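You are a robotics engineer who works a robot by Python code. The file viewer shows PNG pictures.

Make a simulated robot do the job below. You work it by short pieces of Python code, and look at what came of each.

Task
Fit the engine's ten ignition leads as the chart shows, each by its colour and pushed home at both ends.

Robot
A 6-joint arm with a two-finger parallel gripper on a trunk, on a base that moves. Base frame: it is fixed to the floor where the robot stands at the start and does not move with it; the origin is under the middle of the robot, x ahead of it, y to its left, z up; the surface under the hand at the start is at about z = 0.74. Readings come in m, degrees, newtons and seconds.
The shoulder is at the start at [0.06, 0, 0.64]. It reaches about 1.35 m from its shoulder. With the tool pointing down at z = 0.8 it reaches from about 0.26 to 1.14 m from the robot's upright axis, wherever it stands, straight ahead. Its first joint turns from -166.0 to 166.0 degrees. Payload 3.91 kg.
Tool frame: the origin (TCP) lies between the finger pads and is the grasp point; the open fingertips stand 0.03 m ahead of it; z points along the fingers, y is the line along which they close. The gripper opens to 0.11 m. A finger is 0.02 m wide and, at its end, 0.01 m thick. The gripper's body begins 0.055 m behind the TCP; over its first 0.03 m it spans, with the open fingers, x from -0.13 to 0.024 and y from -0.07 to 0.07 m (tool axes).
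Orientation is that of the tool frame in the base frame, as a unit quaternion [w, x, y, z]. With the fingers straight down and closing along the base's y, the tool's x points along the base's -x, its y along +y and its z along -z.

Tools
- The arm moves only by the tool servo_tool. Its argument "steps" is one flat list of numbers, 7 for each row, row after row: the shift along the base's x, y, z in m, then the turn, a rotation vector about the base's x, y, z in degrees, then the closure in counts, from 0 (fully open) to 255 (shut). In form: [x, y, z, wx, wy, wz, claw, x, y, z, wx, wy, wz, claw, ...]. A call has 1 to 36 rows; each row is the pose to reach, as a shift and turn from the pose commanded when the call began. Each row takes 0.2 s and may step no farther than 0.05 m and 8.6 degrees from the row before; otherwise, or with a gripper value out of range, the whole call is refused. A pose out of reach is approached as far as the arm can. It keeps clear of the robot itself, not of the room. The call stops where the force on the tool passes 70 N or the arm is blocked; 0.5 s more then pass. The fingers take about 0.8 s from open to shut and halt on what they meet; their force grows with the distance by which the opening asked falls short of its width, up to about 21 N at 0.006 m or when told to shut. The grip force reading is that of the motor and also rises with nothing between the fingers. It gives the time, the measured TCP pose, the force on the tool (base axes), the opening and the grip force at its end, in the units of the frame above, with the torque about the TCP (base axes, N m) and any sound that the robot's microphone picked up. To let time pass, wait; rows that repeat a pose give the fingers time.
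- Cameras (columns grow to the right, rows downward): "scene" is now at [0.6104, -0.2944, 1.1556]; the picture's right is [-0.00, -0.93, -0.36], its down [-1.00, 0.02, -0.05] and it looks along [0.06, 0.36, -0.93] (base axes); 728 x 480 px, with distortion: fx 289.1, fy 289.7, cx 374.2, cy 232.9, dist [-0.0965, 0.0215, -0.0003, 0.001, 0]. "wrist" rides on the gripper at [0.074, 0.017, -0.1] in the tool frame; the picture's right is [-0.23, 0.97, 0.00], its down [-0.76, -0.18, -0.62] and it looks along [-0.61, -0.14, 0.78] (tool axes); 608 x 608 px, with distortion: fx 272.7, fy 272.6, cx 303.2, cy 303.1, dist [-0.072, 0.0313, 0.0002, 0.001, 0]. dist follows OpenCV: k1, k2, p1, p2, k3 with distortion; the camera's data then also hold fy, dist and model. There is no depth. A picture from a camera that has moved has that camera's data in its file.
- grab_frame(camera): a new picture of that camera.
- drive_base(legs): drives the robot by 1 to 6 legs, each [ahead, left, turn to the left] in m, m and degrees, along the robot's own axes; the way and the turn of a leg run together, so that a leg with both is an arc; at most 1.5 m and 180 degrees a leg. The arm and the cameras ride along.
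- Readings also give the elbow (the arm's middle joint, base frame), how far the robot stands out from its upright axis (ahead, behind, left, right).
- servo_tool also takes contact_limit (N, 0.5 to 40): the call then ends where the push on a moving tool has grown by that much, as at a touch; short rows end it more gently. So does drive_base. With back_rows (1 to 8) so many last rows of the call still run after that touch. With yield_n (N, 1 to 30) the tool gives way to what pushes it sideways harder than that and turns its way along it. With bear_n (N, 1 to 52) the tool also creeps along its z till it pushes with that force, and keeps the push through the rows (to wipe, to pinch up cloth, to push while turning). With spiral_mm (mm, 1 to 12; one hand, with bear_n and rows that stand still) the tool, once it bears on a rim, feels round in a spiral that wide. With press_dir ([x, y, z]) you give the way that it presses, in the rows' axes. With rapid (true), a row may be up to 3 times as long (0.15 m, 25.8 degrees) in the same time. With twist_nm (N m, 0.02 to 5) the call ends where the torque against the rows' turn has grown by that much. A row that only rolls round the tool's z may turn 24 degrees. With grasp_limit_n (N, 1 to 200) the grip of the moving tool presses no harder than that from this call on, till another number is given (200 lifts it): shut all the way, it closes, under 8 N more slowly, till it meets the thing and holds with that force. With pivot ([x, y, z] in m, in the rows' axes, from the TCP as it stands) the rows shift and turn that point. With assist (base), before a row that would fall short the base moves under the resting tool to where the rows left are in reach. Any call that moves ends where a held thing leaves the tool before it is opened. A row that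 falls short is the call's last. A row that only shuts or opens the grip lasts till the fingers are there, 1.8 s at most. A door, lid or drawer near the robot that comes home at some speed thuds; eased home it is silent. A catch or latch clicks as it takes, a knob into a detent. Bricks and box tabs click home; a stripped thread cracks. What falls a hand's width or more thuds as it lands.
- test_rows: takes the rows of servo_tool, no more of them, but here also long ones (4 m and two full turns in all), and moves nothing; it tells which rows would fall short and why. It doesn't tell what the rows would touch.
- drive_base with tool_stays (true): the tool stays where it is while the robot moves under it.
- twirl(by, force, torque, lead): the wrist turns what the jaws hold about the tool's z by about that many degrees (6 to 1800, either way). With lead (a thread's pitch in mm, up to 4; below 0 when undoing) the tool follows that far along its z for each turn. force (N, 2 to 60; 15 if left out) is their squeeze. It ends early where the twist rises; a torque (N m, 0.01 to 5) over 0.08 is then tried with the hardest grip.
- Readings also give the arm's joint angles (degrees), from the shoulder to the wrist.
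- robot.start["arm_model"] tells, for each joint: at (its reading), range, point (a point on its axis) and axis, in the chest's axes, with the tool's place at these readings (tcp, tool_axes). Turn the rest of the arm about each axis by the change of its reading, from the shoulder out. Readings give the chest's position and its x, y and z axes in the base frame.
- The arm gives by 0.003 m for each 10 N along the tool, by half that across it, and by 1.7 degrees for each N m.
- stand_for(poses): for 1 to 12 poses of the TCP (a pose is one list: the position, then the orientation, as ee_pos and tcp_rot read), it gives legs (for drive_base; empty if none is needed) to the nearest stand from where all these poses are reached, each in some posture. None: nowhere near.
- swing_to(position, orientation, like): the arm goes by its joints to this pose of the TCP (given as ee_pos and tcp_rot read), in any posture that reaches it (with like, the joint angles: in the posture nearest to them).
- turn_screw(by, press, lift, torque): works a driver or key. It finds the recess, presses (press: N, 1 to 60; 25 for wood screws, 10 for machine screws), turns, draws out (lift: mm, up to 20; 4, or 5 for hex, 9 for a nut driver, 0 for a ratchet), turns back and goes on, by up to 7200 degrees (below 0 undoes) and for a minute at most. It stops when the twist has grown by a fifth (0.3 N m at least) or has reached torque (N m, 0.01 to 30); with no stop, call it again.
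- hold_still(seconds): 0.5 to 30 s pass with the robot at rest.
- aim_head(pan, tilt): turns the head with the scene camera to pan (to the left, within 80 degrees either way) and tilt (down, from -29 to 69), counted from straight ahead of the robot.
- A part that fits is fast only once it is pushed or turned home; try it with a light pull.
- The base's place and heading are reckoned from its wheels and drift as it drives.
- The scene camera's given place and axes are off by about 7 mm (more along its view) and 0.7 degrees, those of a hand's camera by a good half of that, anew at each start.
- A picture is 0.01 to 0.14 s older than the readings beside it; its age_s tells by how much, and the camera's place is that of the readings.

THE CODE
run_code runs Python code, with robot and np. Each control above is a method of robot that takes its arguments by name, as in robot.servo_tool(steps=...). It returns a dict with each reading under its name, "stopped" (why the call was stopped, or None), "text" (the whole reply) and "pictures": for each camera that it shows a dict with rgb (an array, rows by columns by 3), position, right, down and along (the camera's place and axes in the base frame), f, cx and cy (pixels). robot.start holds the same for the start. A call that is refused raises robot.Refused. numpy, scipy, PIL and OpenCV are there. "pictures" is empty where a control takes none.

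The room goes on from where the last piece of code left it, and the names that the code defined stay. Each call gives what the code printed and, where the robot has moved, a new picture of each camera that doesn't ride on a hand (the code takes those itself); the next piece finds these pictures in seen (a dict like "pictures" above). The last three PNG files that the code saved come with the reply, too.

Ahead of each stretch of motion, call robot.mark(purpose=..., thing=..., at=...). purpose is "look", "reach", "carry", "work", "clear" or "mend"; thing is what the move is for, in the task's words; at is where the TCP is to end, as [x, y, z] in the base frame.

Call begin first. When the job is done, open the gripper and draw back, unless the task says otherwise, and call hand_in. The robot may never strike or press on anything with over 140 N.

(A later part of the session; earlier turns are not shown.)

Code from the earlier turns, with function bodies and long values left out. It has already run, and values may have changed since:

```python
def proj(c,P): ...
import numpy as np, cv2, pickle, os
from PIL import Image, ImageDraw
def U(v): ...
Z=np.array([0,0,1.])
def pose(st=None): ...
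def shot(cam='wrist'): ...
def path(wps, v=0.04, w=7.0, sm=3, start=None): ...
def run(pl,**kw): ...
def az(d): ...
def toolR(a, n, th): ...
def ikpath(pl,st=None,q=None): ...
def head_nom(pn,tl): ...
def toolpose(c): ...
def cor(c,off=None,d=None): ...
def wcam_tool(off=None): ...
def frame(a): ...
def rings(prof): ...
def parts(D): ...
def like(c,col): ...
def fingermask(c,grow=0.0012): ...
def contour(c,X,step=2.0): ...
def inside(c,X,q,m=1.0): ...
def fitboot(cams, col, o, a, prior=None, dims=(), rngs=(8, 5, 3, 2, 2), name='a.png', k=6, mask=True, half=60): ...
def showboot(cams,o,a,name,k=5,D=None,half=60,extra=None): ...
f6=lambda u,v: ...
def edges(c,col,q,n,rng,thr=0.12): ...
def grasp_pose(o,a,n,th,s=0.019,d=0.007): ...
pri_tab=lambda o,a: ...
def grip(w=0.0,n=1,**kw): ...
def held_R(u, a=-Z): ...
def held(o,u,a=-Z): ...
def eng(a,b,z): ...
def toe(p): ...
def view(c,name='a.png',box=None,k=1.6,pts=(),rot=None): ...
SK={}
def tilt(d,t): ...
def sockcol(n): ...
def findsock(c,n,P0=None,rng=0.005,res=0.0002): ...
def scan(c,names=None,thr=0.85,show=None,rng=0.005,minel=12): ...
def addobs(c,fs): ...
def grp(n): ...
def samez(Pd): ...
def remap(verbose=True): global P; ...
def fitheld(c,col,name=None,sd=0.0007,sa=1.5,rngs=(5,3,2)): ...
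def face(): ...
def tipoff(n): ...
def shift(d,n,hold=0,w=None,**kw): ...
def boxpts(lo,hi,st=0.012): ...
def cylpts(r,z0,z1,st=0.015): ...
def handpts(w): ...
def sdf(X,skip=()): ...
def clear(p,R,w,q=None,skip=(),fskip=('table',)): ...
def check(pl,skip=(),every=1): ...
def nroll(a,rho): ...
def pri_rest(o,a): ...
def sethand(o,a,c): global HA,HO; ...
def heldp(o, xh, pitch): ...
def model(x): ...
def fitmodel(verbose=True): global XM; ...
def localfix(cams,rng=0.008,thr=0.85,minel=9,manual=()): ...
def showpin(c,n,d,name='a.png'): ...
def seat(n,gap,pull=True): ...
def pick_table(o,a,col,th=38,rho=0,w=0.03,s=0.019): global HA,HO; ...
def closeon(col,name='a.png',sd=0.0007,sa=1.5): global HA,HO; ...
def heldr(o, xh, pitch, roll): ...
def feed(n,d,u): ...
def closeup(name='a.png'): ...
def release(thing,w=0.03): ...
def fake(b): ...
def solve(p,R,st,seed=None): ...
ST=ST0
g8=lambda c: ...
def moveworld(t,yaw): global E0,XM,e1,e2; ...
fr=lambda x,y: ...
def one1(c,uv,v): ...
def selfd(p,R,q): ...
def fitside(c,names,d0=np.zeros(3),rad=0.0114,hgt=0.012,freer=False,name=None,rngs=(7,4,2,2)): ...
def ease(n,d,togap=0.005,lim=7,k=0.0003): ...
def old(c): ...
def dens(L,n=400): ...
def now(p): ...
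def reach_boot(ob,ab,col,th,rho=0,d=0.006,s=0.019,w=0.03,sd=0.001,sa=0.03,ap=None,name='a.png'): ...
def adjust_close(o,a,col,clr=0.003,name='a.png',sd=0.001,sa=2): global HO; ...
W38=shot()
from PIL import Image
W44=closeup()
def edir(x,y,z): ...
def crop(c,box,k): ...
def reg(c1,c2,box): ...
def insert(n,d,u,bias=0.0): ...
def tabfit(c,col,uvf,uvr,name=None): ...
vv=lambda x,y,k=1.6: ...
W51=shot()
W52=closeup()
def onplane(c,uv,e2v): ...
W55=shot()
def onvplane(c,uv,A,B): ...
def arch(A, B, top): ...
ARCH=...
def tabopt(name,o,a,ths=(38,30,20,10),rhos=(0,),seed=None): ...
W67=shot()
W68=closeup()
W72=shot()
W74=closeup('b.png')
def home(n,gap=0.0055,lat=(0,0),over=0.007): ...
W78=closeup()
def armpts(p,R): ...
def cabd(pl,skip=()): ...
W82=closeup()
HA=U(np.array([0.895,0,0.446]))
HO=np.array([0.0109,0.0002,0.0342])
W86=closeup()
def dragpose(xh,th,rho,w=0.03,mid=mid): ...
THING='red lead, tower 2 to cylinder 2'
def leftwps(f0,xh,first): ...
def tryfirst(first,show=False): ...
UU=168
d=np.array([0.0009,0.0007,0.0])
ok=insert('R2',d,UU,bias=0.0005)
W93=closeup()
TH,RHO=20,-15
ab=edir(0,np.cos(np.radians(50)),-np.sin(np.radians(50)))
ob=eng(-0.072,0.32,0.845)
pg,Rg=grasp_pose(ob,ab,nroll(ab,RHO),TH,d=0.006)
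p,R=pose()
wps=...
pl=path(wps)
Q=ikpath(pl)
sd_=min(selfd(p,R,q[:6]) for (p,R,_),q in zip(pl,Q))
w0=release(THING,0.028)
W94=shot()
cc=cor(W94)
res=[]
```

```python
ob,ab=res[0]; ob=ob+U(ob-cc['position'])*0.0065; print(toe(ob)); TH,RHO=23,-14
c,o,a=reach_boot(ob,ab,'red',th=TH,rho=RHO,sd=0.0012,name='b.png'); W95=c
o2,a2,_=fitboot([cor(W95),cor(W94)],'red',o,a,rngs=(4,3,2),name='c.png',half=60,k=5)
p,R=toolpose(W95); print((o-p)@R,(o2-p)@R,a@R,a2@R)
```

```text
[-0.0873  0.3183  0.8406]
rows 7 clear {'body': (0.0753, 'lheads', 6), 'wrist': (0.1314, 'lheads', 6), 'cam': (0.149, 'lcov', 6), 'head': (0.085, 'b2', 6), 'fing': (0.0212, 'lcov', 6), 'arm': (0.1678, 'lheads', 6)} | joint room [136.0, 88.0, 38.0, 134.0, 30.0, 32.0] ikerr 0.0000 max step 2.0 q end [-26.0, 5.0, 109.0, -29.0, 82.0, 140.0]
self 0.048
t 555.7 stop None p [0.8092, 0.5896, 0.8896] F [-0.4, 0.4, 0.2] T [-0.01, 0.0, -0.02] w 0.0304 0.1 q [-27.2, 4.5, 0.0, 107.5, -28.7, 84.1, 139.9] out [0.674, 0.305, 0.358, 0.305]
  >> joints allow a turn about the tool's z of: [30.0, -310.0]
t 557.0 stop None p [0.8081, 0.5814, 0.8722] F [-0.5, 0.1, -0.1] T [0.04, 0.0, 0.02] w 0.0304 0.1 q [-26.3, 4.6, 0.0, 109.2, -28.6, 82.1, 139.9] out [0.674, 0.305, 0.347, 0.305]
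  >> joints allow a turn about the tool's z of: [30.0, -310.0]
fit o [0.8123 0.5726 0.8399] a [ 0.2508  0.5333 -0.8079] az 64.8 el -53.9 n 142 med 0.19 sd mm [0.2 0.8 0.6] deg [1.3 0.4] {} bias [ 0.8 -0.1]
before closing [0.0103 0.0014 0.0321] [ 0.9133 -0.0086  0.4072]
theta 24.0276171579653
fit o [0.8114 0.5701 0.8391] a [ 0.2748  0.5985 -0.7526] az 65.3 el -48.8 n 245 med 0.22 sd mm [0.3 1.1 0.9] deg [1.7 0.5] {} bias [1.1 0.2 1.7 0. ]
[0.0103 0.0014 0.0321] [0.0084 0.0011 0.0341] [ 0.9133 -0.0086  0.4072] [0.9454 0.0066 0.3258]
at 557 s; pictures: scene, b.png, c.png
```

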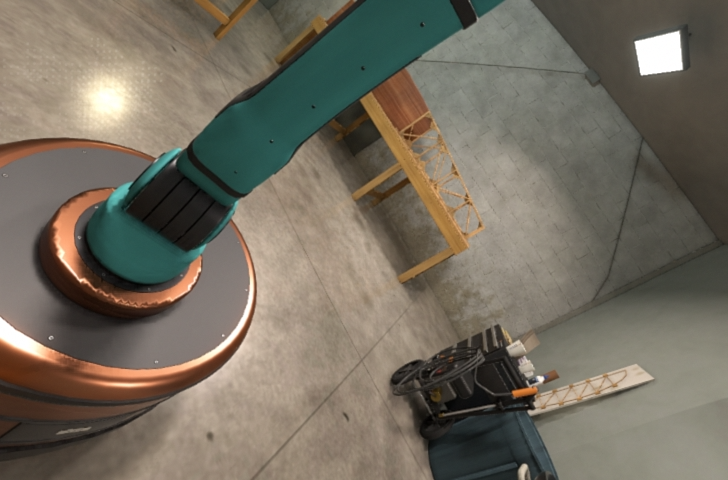

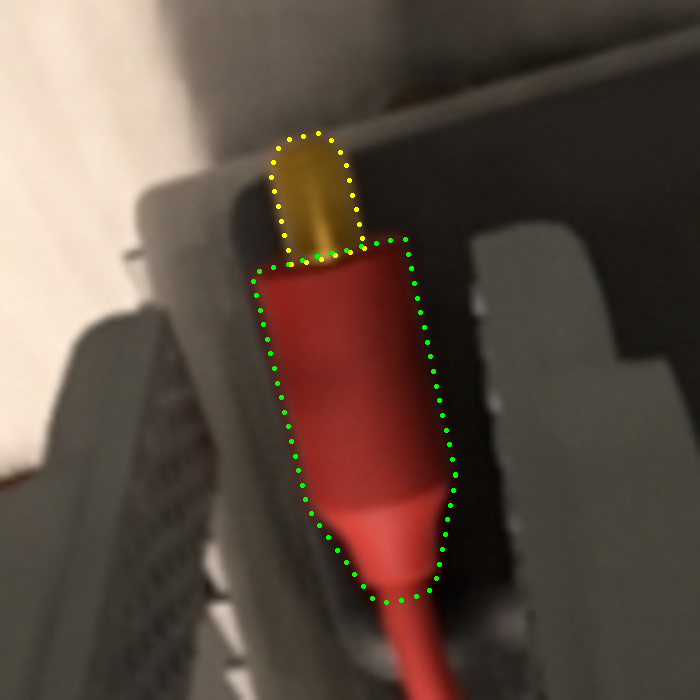

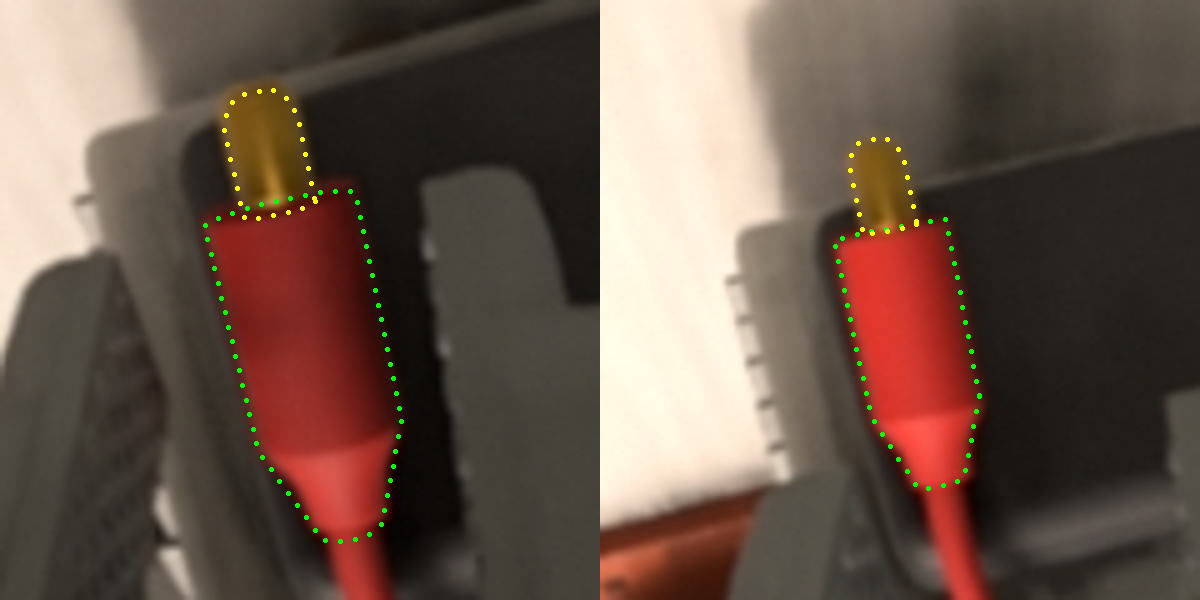

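```python
p,R=toolpose(W95); om=p+R@np.array([0.0098,0.0013,0.0333]); am=R@U(np.array([0.922,0,0.387])); sethand(om,am,W95)
c=adjust_close(om,am,'red',clr=0.0028,sd=0.0012); print(HO,HA,ST['gripper_width'])
UU=112; f0=face()
wps=[(*heldp(f0+0.05*Z,85,60),0),(*heldp(eng(-.088,.285,.965),100,78),0),(*held(SK['r2']+0.045*Z,UU),0)]
p,R=pose(); wps[0]=(p+0.05*Z,R,0)
pl=path(wps,v=0.03); check(pl); cabd(pl); Q=ikpath(pl); sd_=min(selfd(p,R,q[:6]) for (p,R,_),q in zip(pl,Q)); print(sd_, clear(*held(SK['r2'],UU),0.03)); cabd([(*held(SK['r2'],UU),0.03)])
```

```text
before closing [0.0098 0.0013 0.0333] [ 0.9221 -0.      0.387 ]
theta 22.769726634405313
corner clearance mm 1.1 shift [ 0.8 -1.2  1.5]
t 558.0 stop None p [0.8094, 0.5781, 0.8749] F [-0.9, 0.3, 0.8] T [-0.04, 0.0, -0.01] w 0.0149 20.1 q [-26.2, 4.6, 0.0, 108.9, -28.7, 82.3, 139.6] out [0.676, 0.305, 0.346, 0.305]
  >> mean force: [-0.38, -0.13, 0.24] | joints allow a turn about the tool's z of: [30.0, -310.0]
fit o [0.8128 0.5695 0.8404] a [ 0.2646  0.5275 -0.8073] az 63.4 el -53.8 n 62 med 0.19 sd mm [0.3 0.8 0.7] deg [1.6 0.8] {} bias [ 0.6 -0.1]
in tool [0.0115 0.0003 0.0339] [0.9133 0.0063 0.4072] shift mm (a,n,y) [0.1 0.1 0.3] lean [-1.3  0.4]
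corner clearance mm 2.9
[0.0114 0.     0.034 ] [0.9221 0.     0.387 ] 0.0149
rows 11 clear {'body': (0.0804, 'lheads', 0), 'wrist': (0.1401, 'lheads', 0), 'cam': (0.101, 'lheads', 10), 'head': (0.0935, 'b2', 0), 'fing': (0.019, 'lcov', 0), 'arm': (0.1754, 'lheads', 0)} | joint room [133.0, 79.0, 29.0, 98.0, 20.0, 33.0] ikerr 0.0001 max step 6.0 q end [-31.0, -5.0, 118.0, -66.0, 88.0, 114.0]
cables {'B2': (0.048, 'fing', 10)}
0.043 {'body': (0.0604, 'lheads'), 'wrist': (0.12, 'lheads'), 'cam': (0.0916, 'lcov'), 'head': (0.127, 'r2'), 'fing': (0.0058, 'r2')}
cables {'B2': (0.048, 'fing', 0)}
at 558 s; pictures: scene, a.png
```

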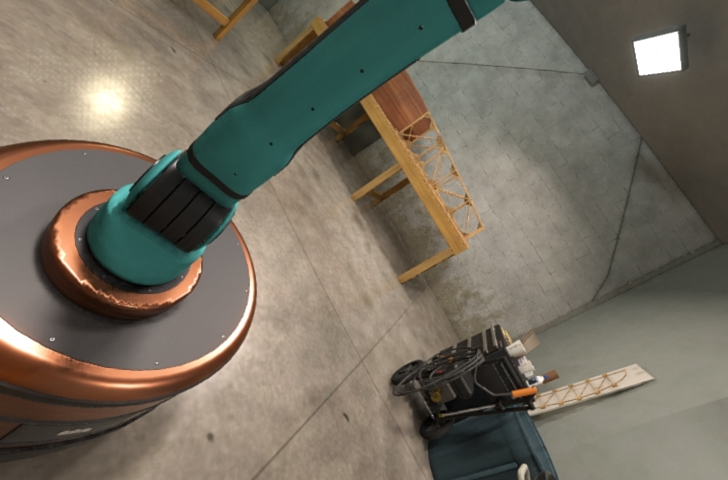

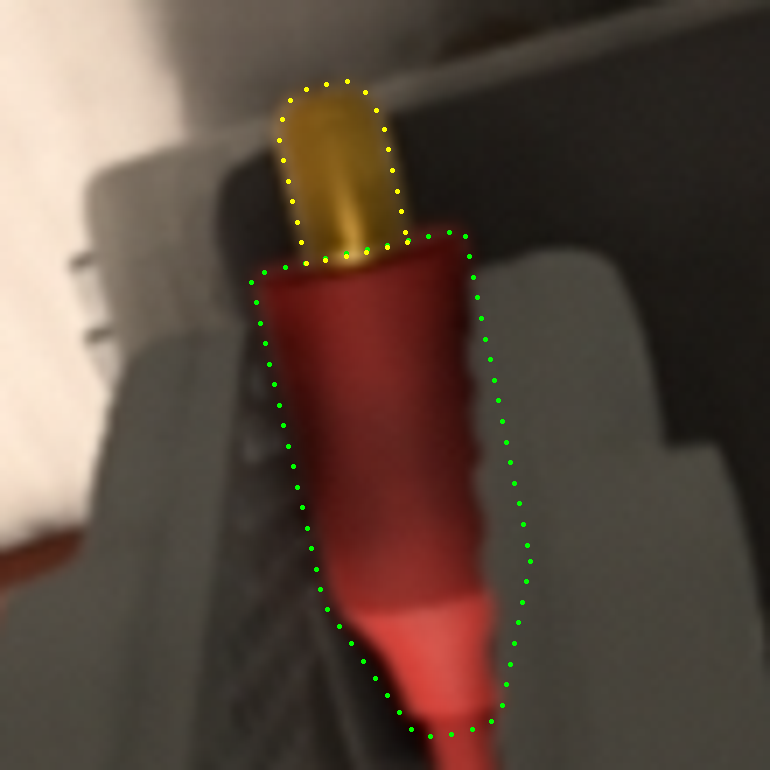

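```python
robot.mark(purpose='carry',thing=THING,at=pl[-1][0].tolist())
r=run(pl); W96=shot(); d1=localfix([W96],thr=0.7); ho,ha=fitheld(W96,'red',name='c.png',sd=0.002); view(W96,'a.png')
ds=fitside(W96,['r2','b2','r4'],d1,rad=0.0111,name='b.png')
```

```text
t 560.7 stop None p [0.7708, 0.5099, 0.9808] F [0.0, 0.0, -0.1] T [0.03, 0.02, 0.01] w 0.0149 21.1 q [-31.1, -5.0, 0.0, 118.0, -65.5, 88.1, 114.1] out [0.613, 0.305, 0.332, 0.305]
  >> joints allow a turn about the tool's z of: [50.0, -280.0]
{'r2': (0.9, [-0.6, -0.6])}
true minus read, mm [ 0.7  0.2 -0.1] sd [0.6 2.3 0.7] rot [ 0. -0.  0.] res [0.]
fit o [0.7815 0.4836 0.9568] a [-0.006   0.0193 -0.9998] az 107.4 el -88.8 n 63 med 0.12 sd mm [0.4 1.5 0.1] deg [1.3 0.5] {} bias [-0.5 -0.4]
in tool [0.0108 0.0002 0.0355] [0.9263 0.0058 0.3767] shift mm (a,n,y) [ 0.1 -1.6  0.2] lean [0.6 0.3]
side fix mm [1.2 1.8 1. ] sd [0.1 0.3 0.1] bias 1.51 dr 0.0 n [68, 37, 42] med 0.26
at 561 s; pictures: scene, c.png, a.png, b.png
```

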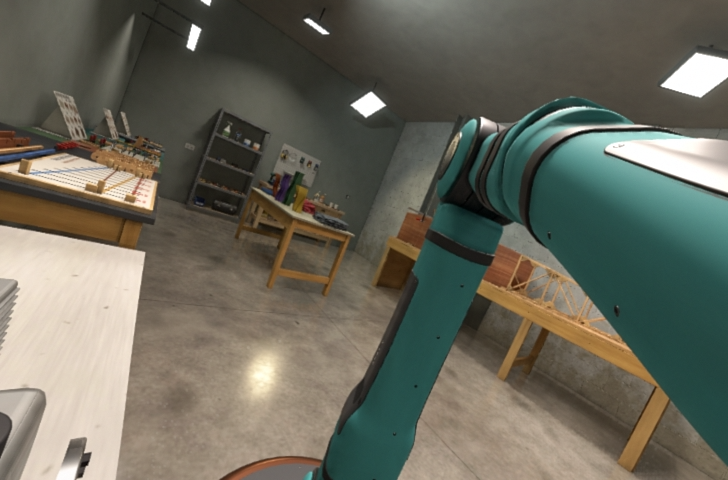

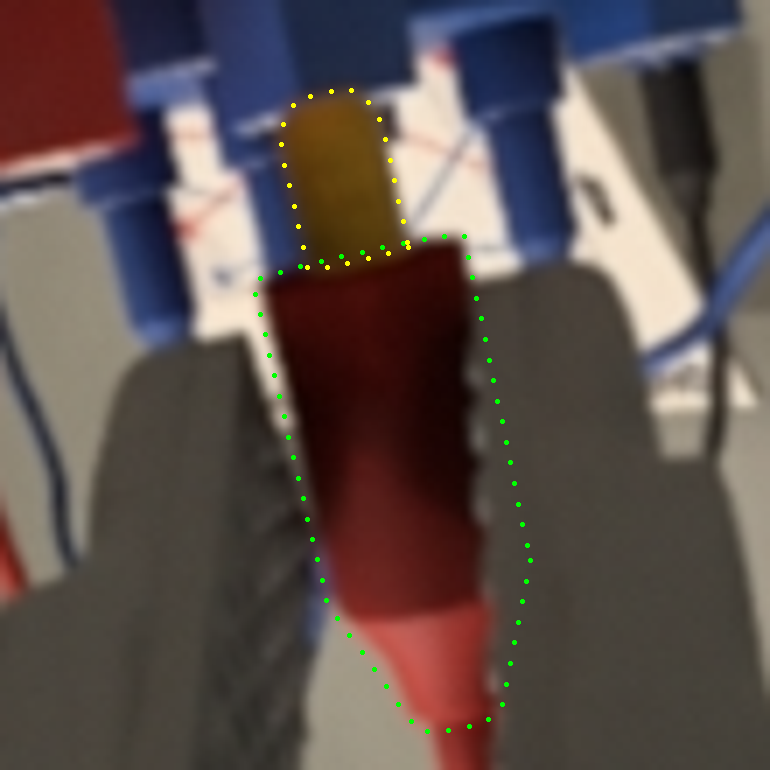

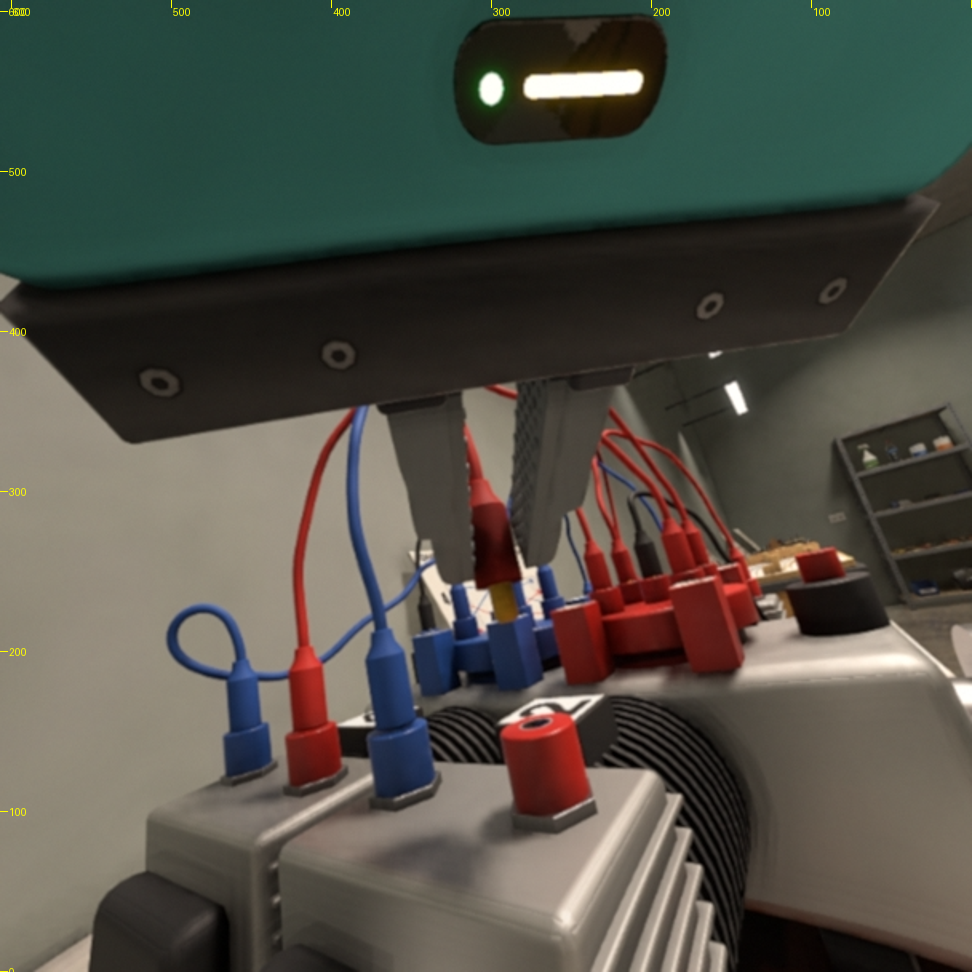

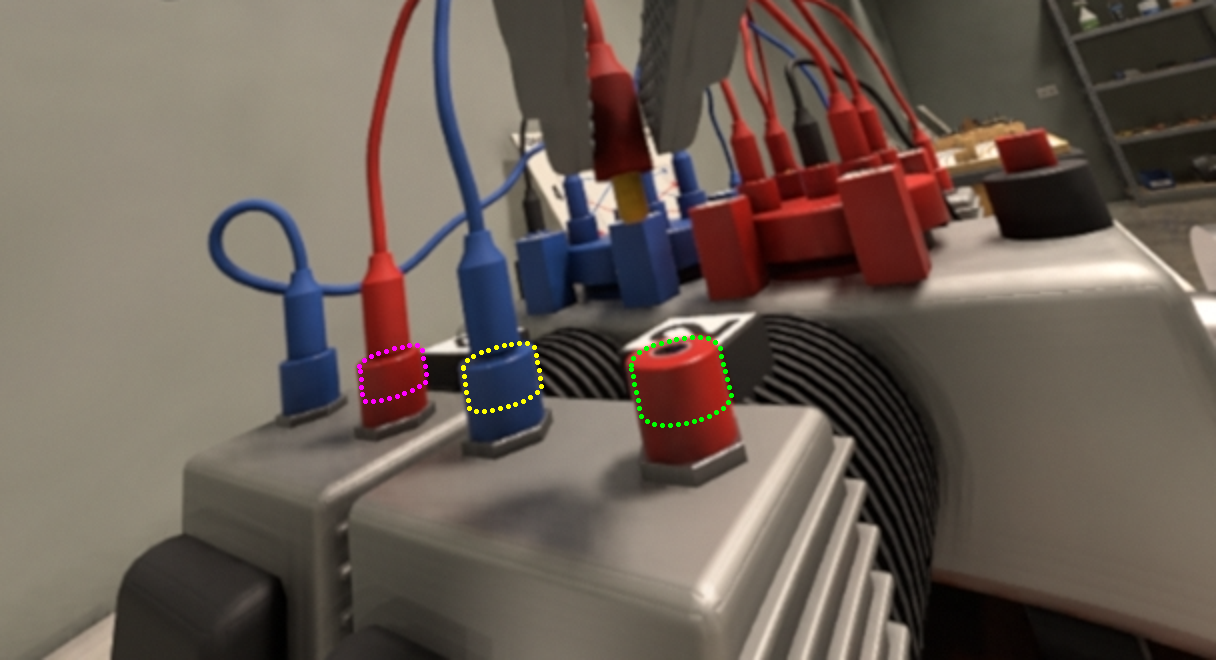

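```python
HO=np.array([0.011,0.0001,0.0349])
d=np.array([0.0005,0.0001,0.0])
ok=insert('r2',d,UU); print(ok); W97=closeup()
p,R=toolpose(W97); print((p+R@HO-SK['r2'])*1e3)
```

```text
t 561.7 stop None p [0.7694, 0.5089, 0.9563] F [-0.1, -1.2, -0.8] T [0.0, 0.01, -0.02] w 0.0149 21.1 q [-31.2, -4.4, 0.0, 120.2, -66.1, 87.0, 117.2] out [0.611, 0.305, 0.33, 0.305]
  >> joints allow a turn about the tool's z of: [50.0, -290.0]
t 562.8 stop None p [0.7685, 0.5088, 0.9449] F [-2.7, -0.7, 3.8] T [-0.14, 0.09, -0.08] w 0.015 20.5 q [-31.2, -3.7, 0.0, 121.0, -66.3, 86.8, 118.5] out [0.612, 0.305, 0.331, 0.305]
  >> joints allow a turn about the tool's z of: [50.0, -290.0]
gap mm 7.7
t 564.2 stop None p [0.7688, 0.5098, 0.9366] F [1.6, 1.0, 20.9] T [-0.62, -0.31, 0.05] w 0.015 21.3 q [-31.4, -3.4, 0.0, 122.0, -67.4, 86.6, 120.1] out [0.61, 0.305, 0.331, 0.305]
  >> joints allow a turn about the tool's z of: [50.0, -290.0] | heard: snap
t 565.3 stop None p [0.7686, 0.5098, 0.9378] F [0.5, 3.1, -6.9] T [0.24, 0.04, 0.04] w 0.015 20.9 q [-31.2, -3.8, 0.0, 121.6, -66.0, 86.0, 118.9] out [0.611, 0.305, 0.329, 0.305]
  >> mean force: [0.06, 3.19, -6.38] | joints allow a turn about the tool's z of: [50.0, -290.0]
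rose mm 1.2
True
[-1.3003  0.8195  0.2427]
at 565 s; pictures: scene, a.png
```

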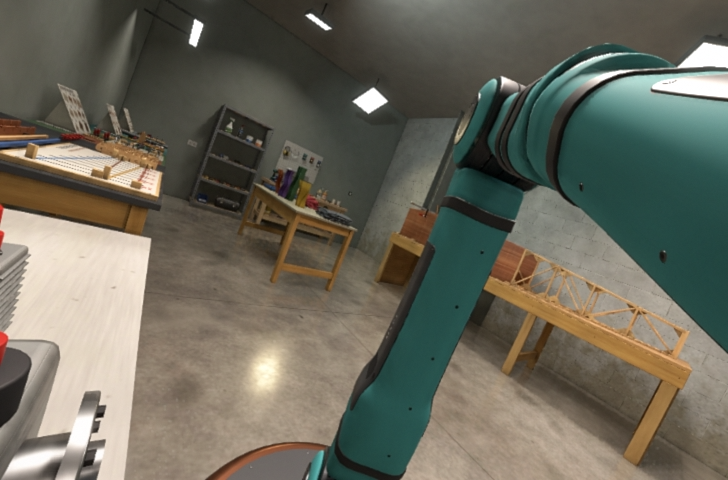

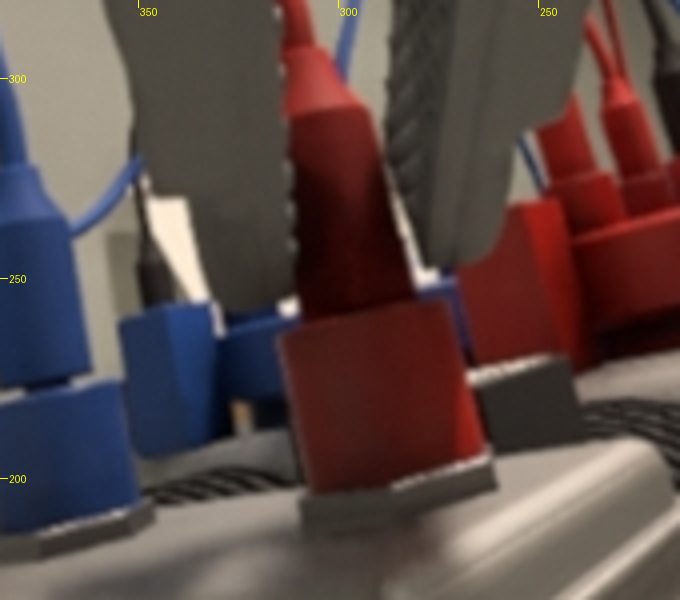

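```python
def avgshot(n=4):
    cs=[shot() for _ in range(n)]; c=dict(cs[-1]); c['rgb']=np.mean([x['rgb'].astype(float) for x in cs],0).round().astype(np.uint8); return c
def gaptiles(c,names,name='a.png',d=np.zeros(3),half=0.016,size=400,gain=1.0):
    cc=cor(c,d=np.r_[d,0,0,0]); ims=[]
    for n in names:
        P=SK[n]; v=U(P-cc['position']); rr=U(np.cross(v,Z)); t=np.linspace(-half,half,size)
        G=P[None,None]+rr[None,None]*t[None,:,None]+Z[None,None]*(-t)[:,None,None]
        uv=proj(cc,G.reshape(-1,3)).reshape(size,size,2).astype(np.float32)
        im=cv2.remap(c['rgb'],uv[...,0],uv[...,1],cv2.INTER_CUBIC); im=(255*np.clip(im/255*gain,0,1)**0.7).astype(np.uint8); im=Image.fromarray(im); dr=ImageDraw.Draw(im)
        for k in range(-4,6): y=size/2-k*0.001/half*size/2; dr.line([(0,y),(18 if k else 34,y)],fill=(255,255,0))
        dr.text((4,4),'%s el %.0f dist %.2f'%(n,-np.degrees(np.arcsin(v[2])),np.linalg.norm(P-cc['position'])),fill=(255,255,0)); ims.append(im)
    nc=min(len(ims),4); nr=(len(ims)+nc-1)//nc; out=Image.new('RGB',(size*nc,size*nr)); [out.paste(x,((i%nc)*size,(i//nc)*size)) for i,x in enumerate(ims)]; out.save(name)
W97=avgshot(); gaptiles(W97,['b4','r4','b2','r2'],'a.png'); gaptiles(W74,['r1','b1','r3','b3'],'b.png'); gaptiles(W86,['b4','r4','b2'],'c.png')
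```

```text
at 565 s; pictures: a.png, b.png, c.png
```

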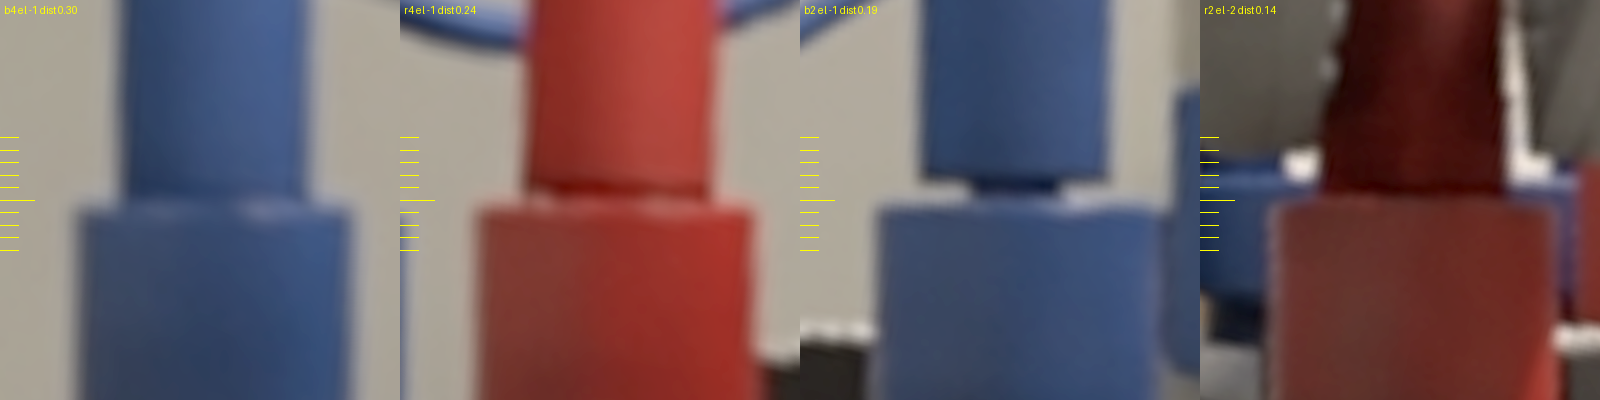

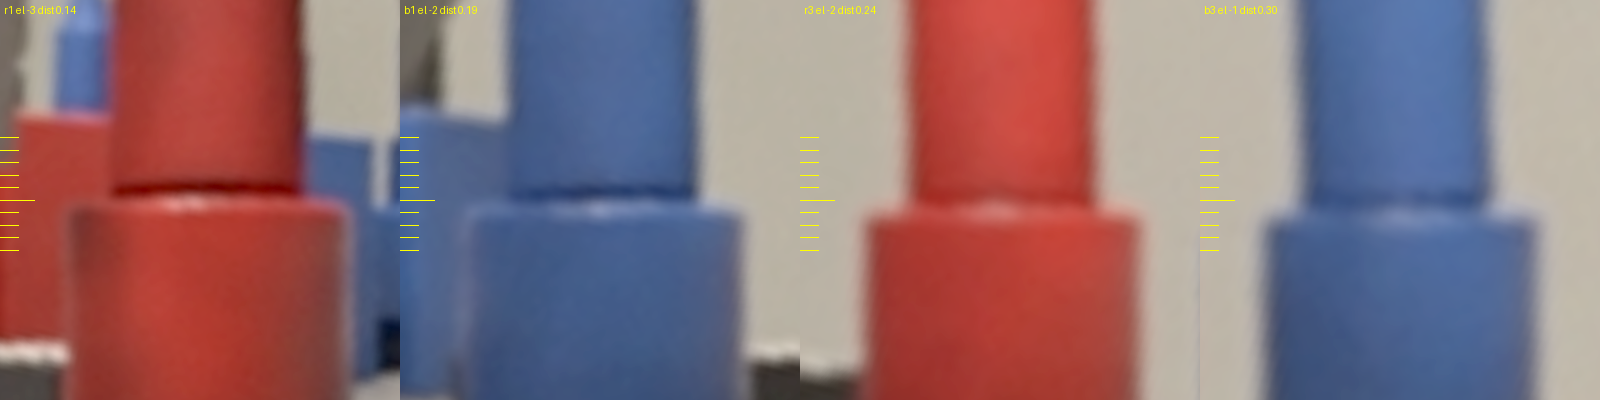

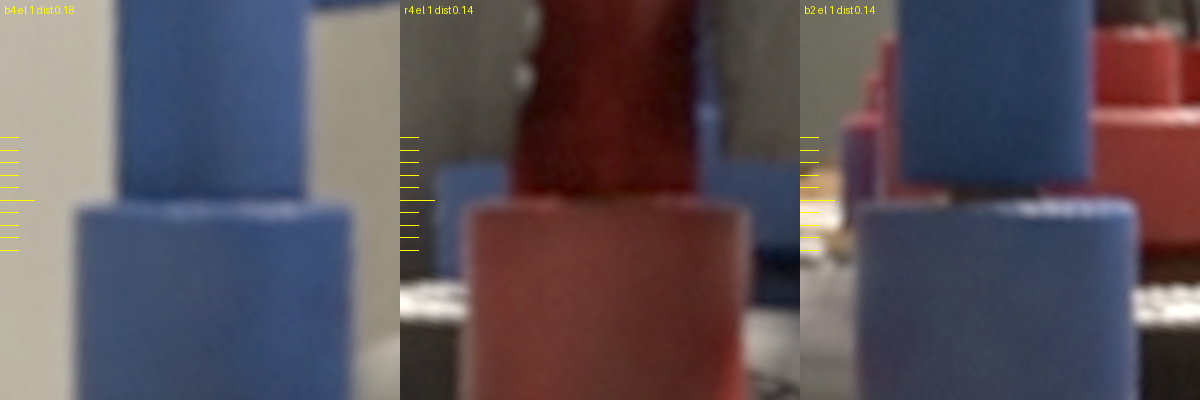

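```python
def talltiles(items,name='a.png',sc=12):
    ims=[]
    for c,n in items:
        cc=cor(c); P=SK[n]; v=U(P-cc['position']); rr=U(np.cross(v,Z)); tx=np.arange(-16,16,1/sc)*1e-3; tz=np.arange(44,-14,-1/sc)*1e-3
        G=P[None,None]+rr[None,None]*tx[None,:,None]+Z[None,None]*tz[:,None,None]
        uv=proj(cc,G.reshape(-1,3)).reshape(len(tz),len(tx),2).astype(np.float32)
        im=cv2.remap(c['rgb'],uv[...,0],uv[...,1],cv2.INTER_CUBIC); im=Image.fromarray((255*(im/255)**0.6).astype(np.uint8)); dr=ImageDraw.Draw(im)
        for k in range(-4,40):
            y=(44-k)*sc; dr.line([(0,y),(50 if k in(0,25,36) else 22 if k%5==0 else 10,y)],fill=(255,255,0)); dr.line([(im.width,y),(im.width-(50 if k in(0,25,36) else 10),y)],fill=(255,255,0))
        dr.text((30,4),'%s el %.0f dist %.2f'%(n,-np.degrees(np.arcsin(v[2])),np.linalg.norm(P-cc['position'])),fill=(255,255,0)); ims.append(im)
    w,h=ims[0].size; nc=min(len(ims),4); nr=(len(ims)+nc-1)//nc; out=Image.new('RGB',(w*nc,h*nr)); [out.paste(x,((i%nc)*w,(i//nc)*h)) for i,x in enumerate(ims)]; out.save(name)
talltiles([(W44,'B4'),(W44,'Bc'),(W52,'B2'),(W52,'Bc'),(W52,'B3'),(W51,'B4'),(W68,'B3'),(W68,'B1')],'a.png')
talltiles([(W68,'R3'),(W78,'R1'),(W82,'Rc'),(W93,'R4'),(W93,'Rc'),(W82,'R3'),(W97,'b2'),(W97,'b4')],'b.png')
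```

```text
at 565 s; pictures: a.png, b.png
```

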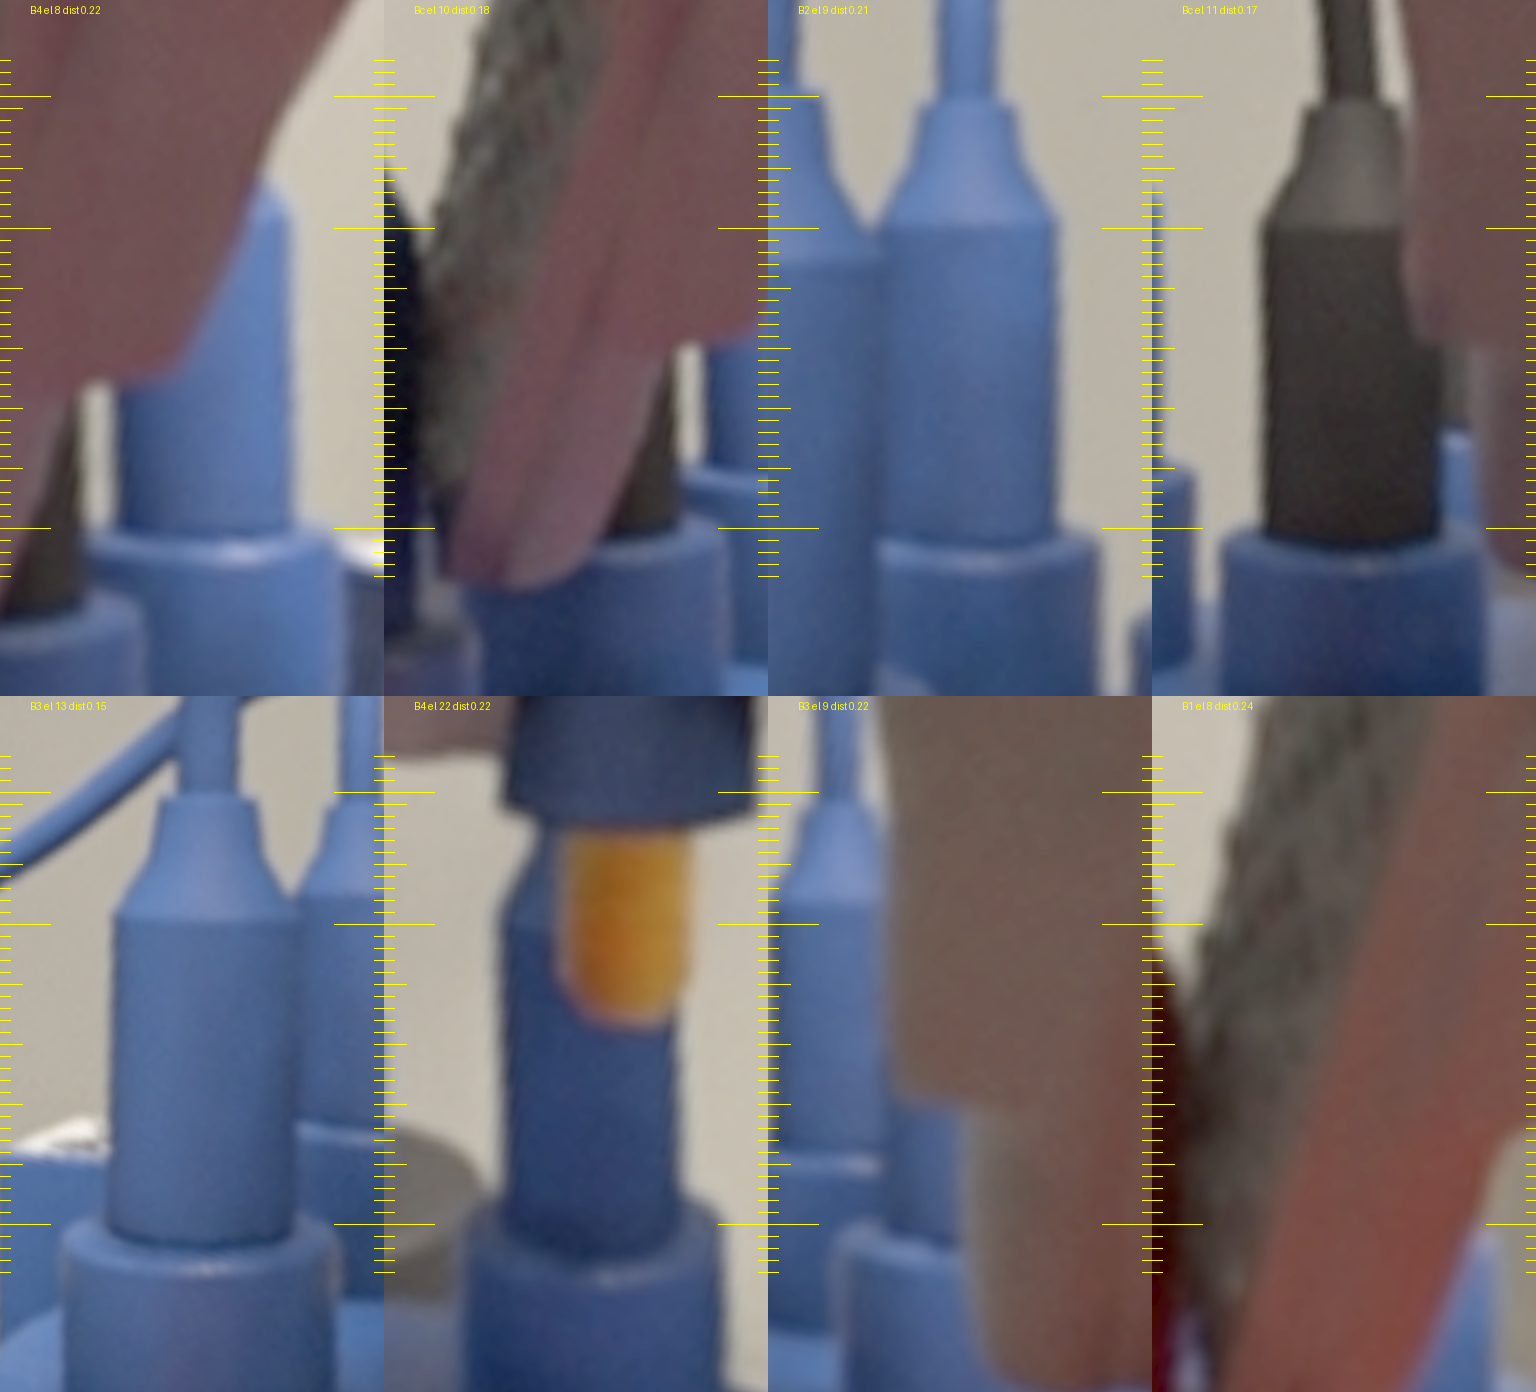

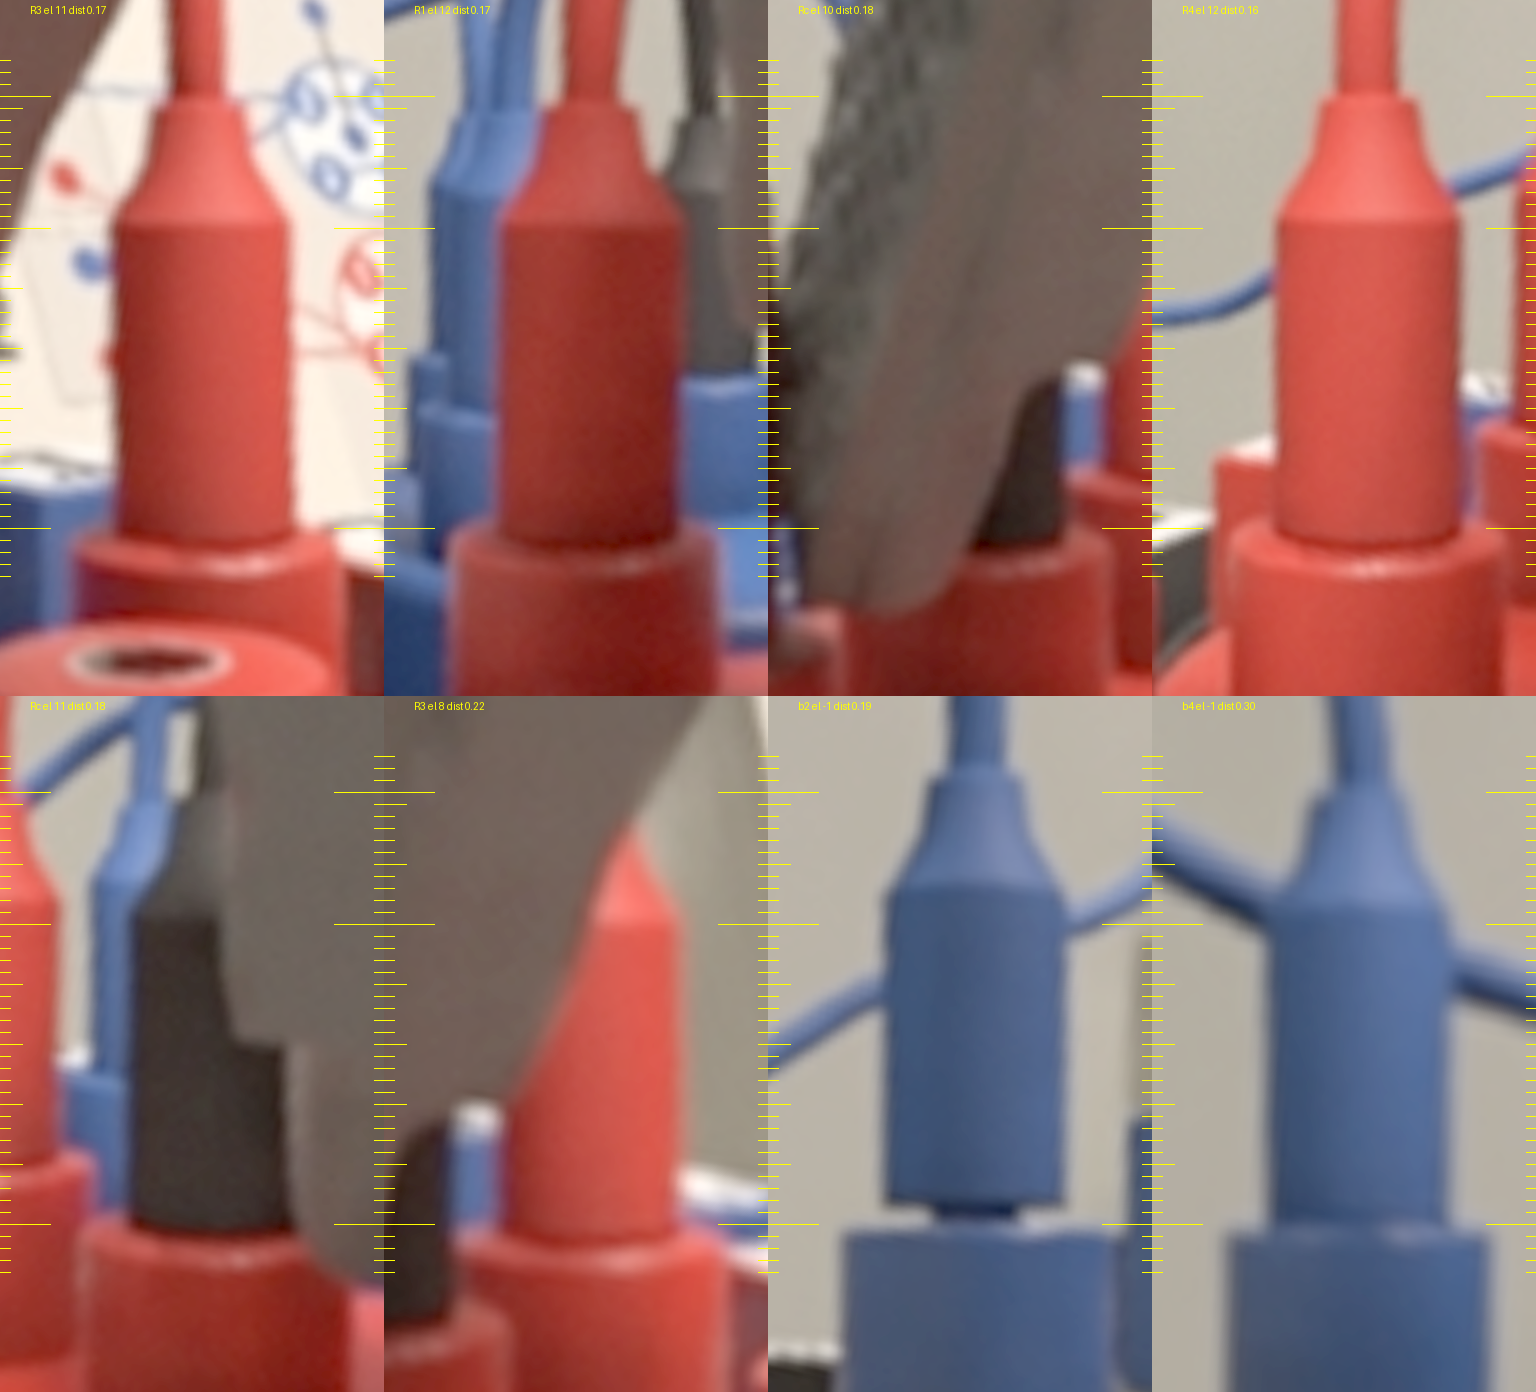

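```python
talltiles([(W67,'B1'),(W52,'B1'),(W93,'R2'),(W96,'cB'),(W38,'cB'),(W55,'B1'),(W96,'R2'),(W72,'cB')],'a.png')
ARCH['R2']=arch(SK['R2'],SK['r2'],1.10)
HOr,HAr=HO.copy(),HA.copy()
HO=np.array([0.0118,0,0.0328]); HA=U(np.array([np.cos(np.radians(24)),0,np.sin(np.radians(24))]))
for u in (80,88,96,104):
    P_=held(SK['b2']+0.0017*Z,u); q=ikpath(path([(*P_,0.028)]))[-1,:6]; print(u,np.round(q),selfd(*P_,q),clear(*P_,0.028,q,skip=('b2',))); cabd([(*P_,0.028)],skip=('B2',))
HO,HA=HOr,HAr
```

```text
80 [-22.  11. 104. -54. 105. 127.] 0.023 {'body': (0.0508, 'r2'), 'wrist': (0.1167, 'r2'), 'cam': (0.0834, 'lcov'), 'head': (0.0772, 'r2'), 'fing': (0.0197, 'r2'), 'arm': (0.1244, 'r2')}
cables {'R4': (0.036, 'fing', 0), 'R2': (0.031, 'fing', 0)}
88 [-23.   8. 107. -57.  99. 124.] 0.035 {'body': (0.0427, 'r2'), 'wrist': (0.1085, 'r2'), 'cam': (0.0784, 'lcov'), 'head': (0.0715, 'r2'), 'fing': (0.0174, 'r2'), 'arm': (0.1266, 'r2')}
cables {'R4': (0.037, 'fing', 0), 'R2': (0.028, 'fing', 0)}
96 [-24.   6. 111. -61.  94. 121.] 0.044 {'body': (0.0349, 'r2'), 'wrist': (0.1006, 'r2'), 'cam': (0.071, 'lcov'), 'head': (0.0668, 'r2'), 'fing': (0.0141, 'r2'), 'arm': (0.1272, 'r2')}
cables {'R4': (0.038, 'fing', 0), 'R2': (0.025, 'fing', 0)}
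104 [-25.   3. 114. -64.  88. 119.] 0.05 {'body': (0.0284, 'r2'), 'wrist': (0.0933, 'r2'), 'cam': (0.0617, 'lcov'), 'head': (0.0629, 'r2'), 'fing': (0.0096, 'r2'), 'arm': (0.1257, 'r2')}
cables {'R4': (0.04, 'fing', 0), 'R2': (0.02, 'fing', 0)}
at 565 s; pictures: a.png
```

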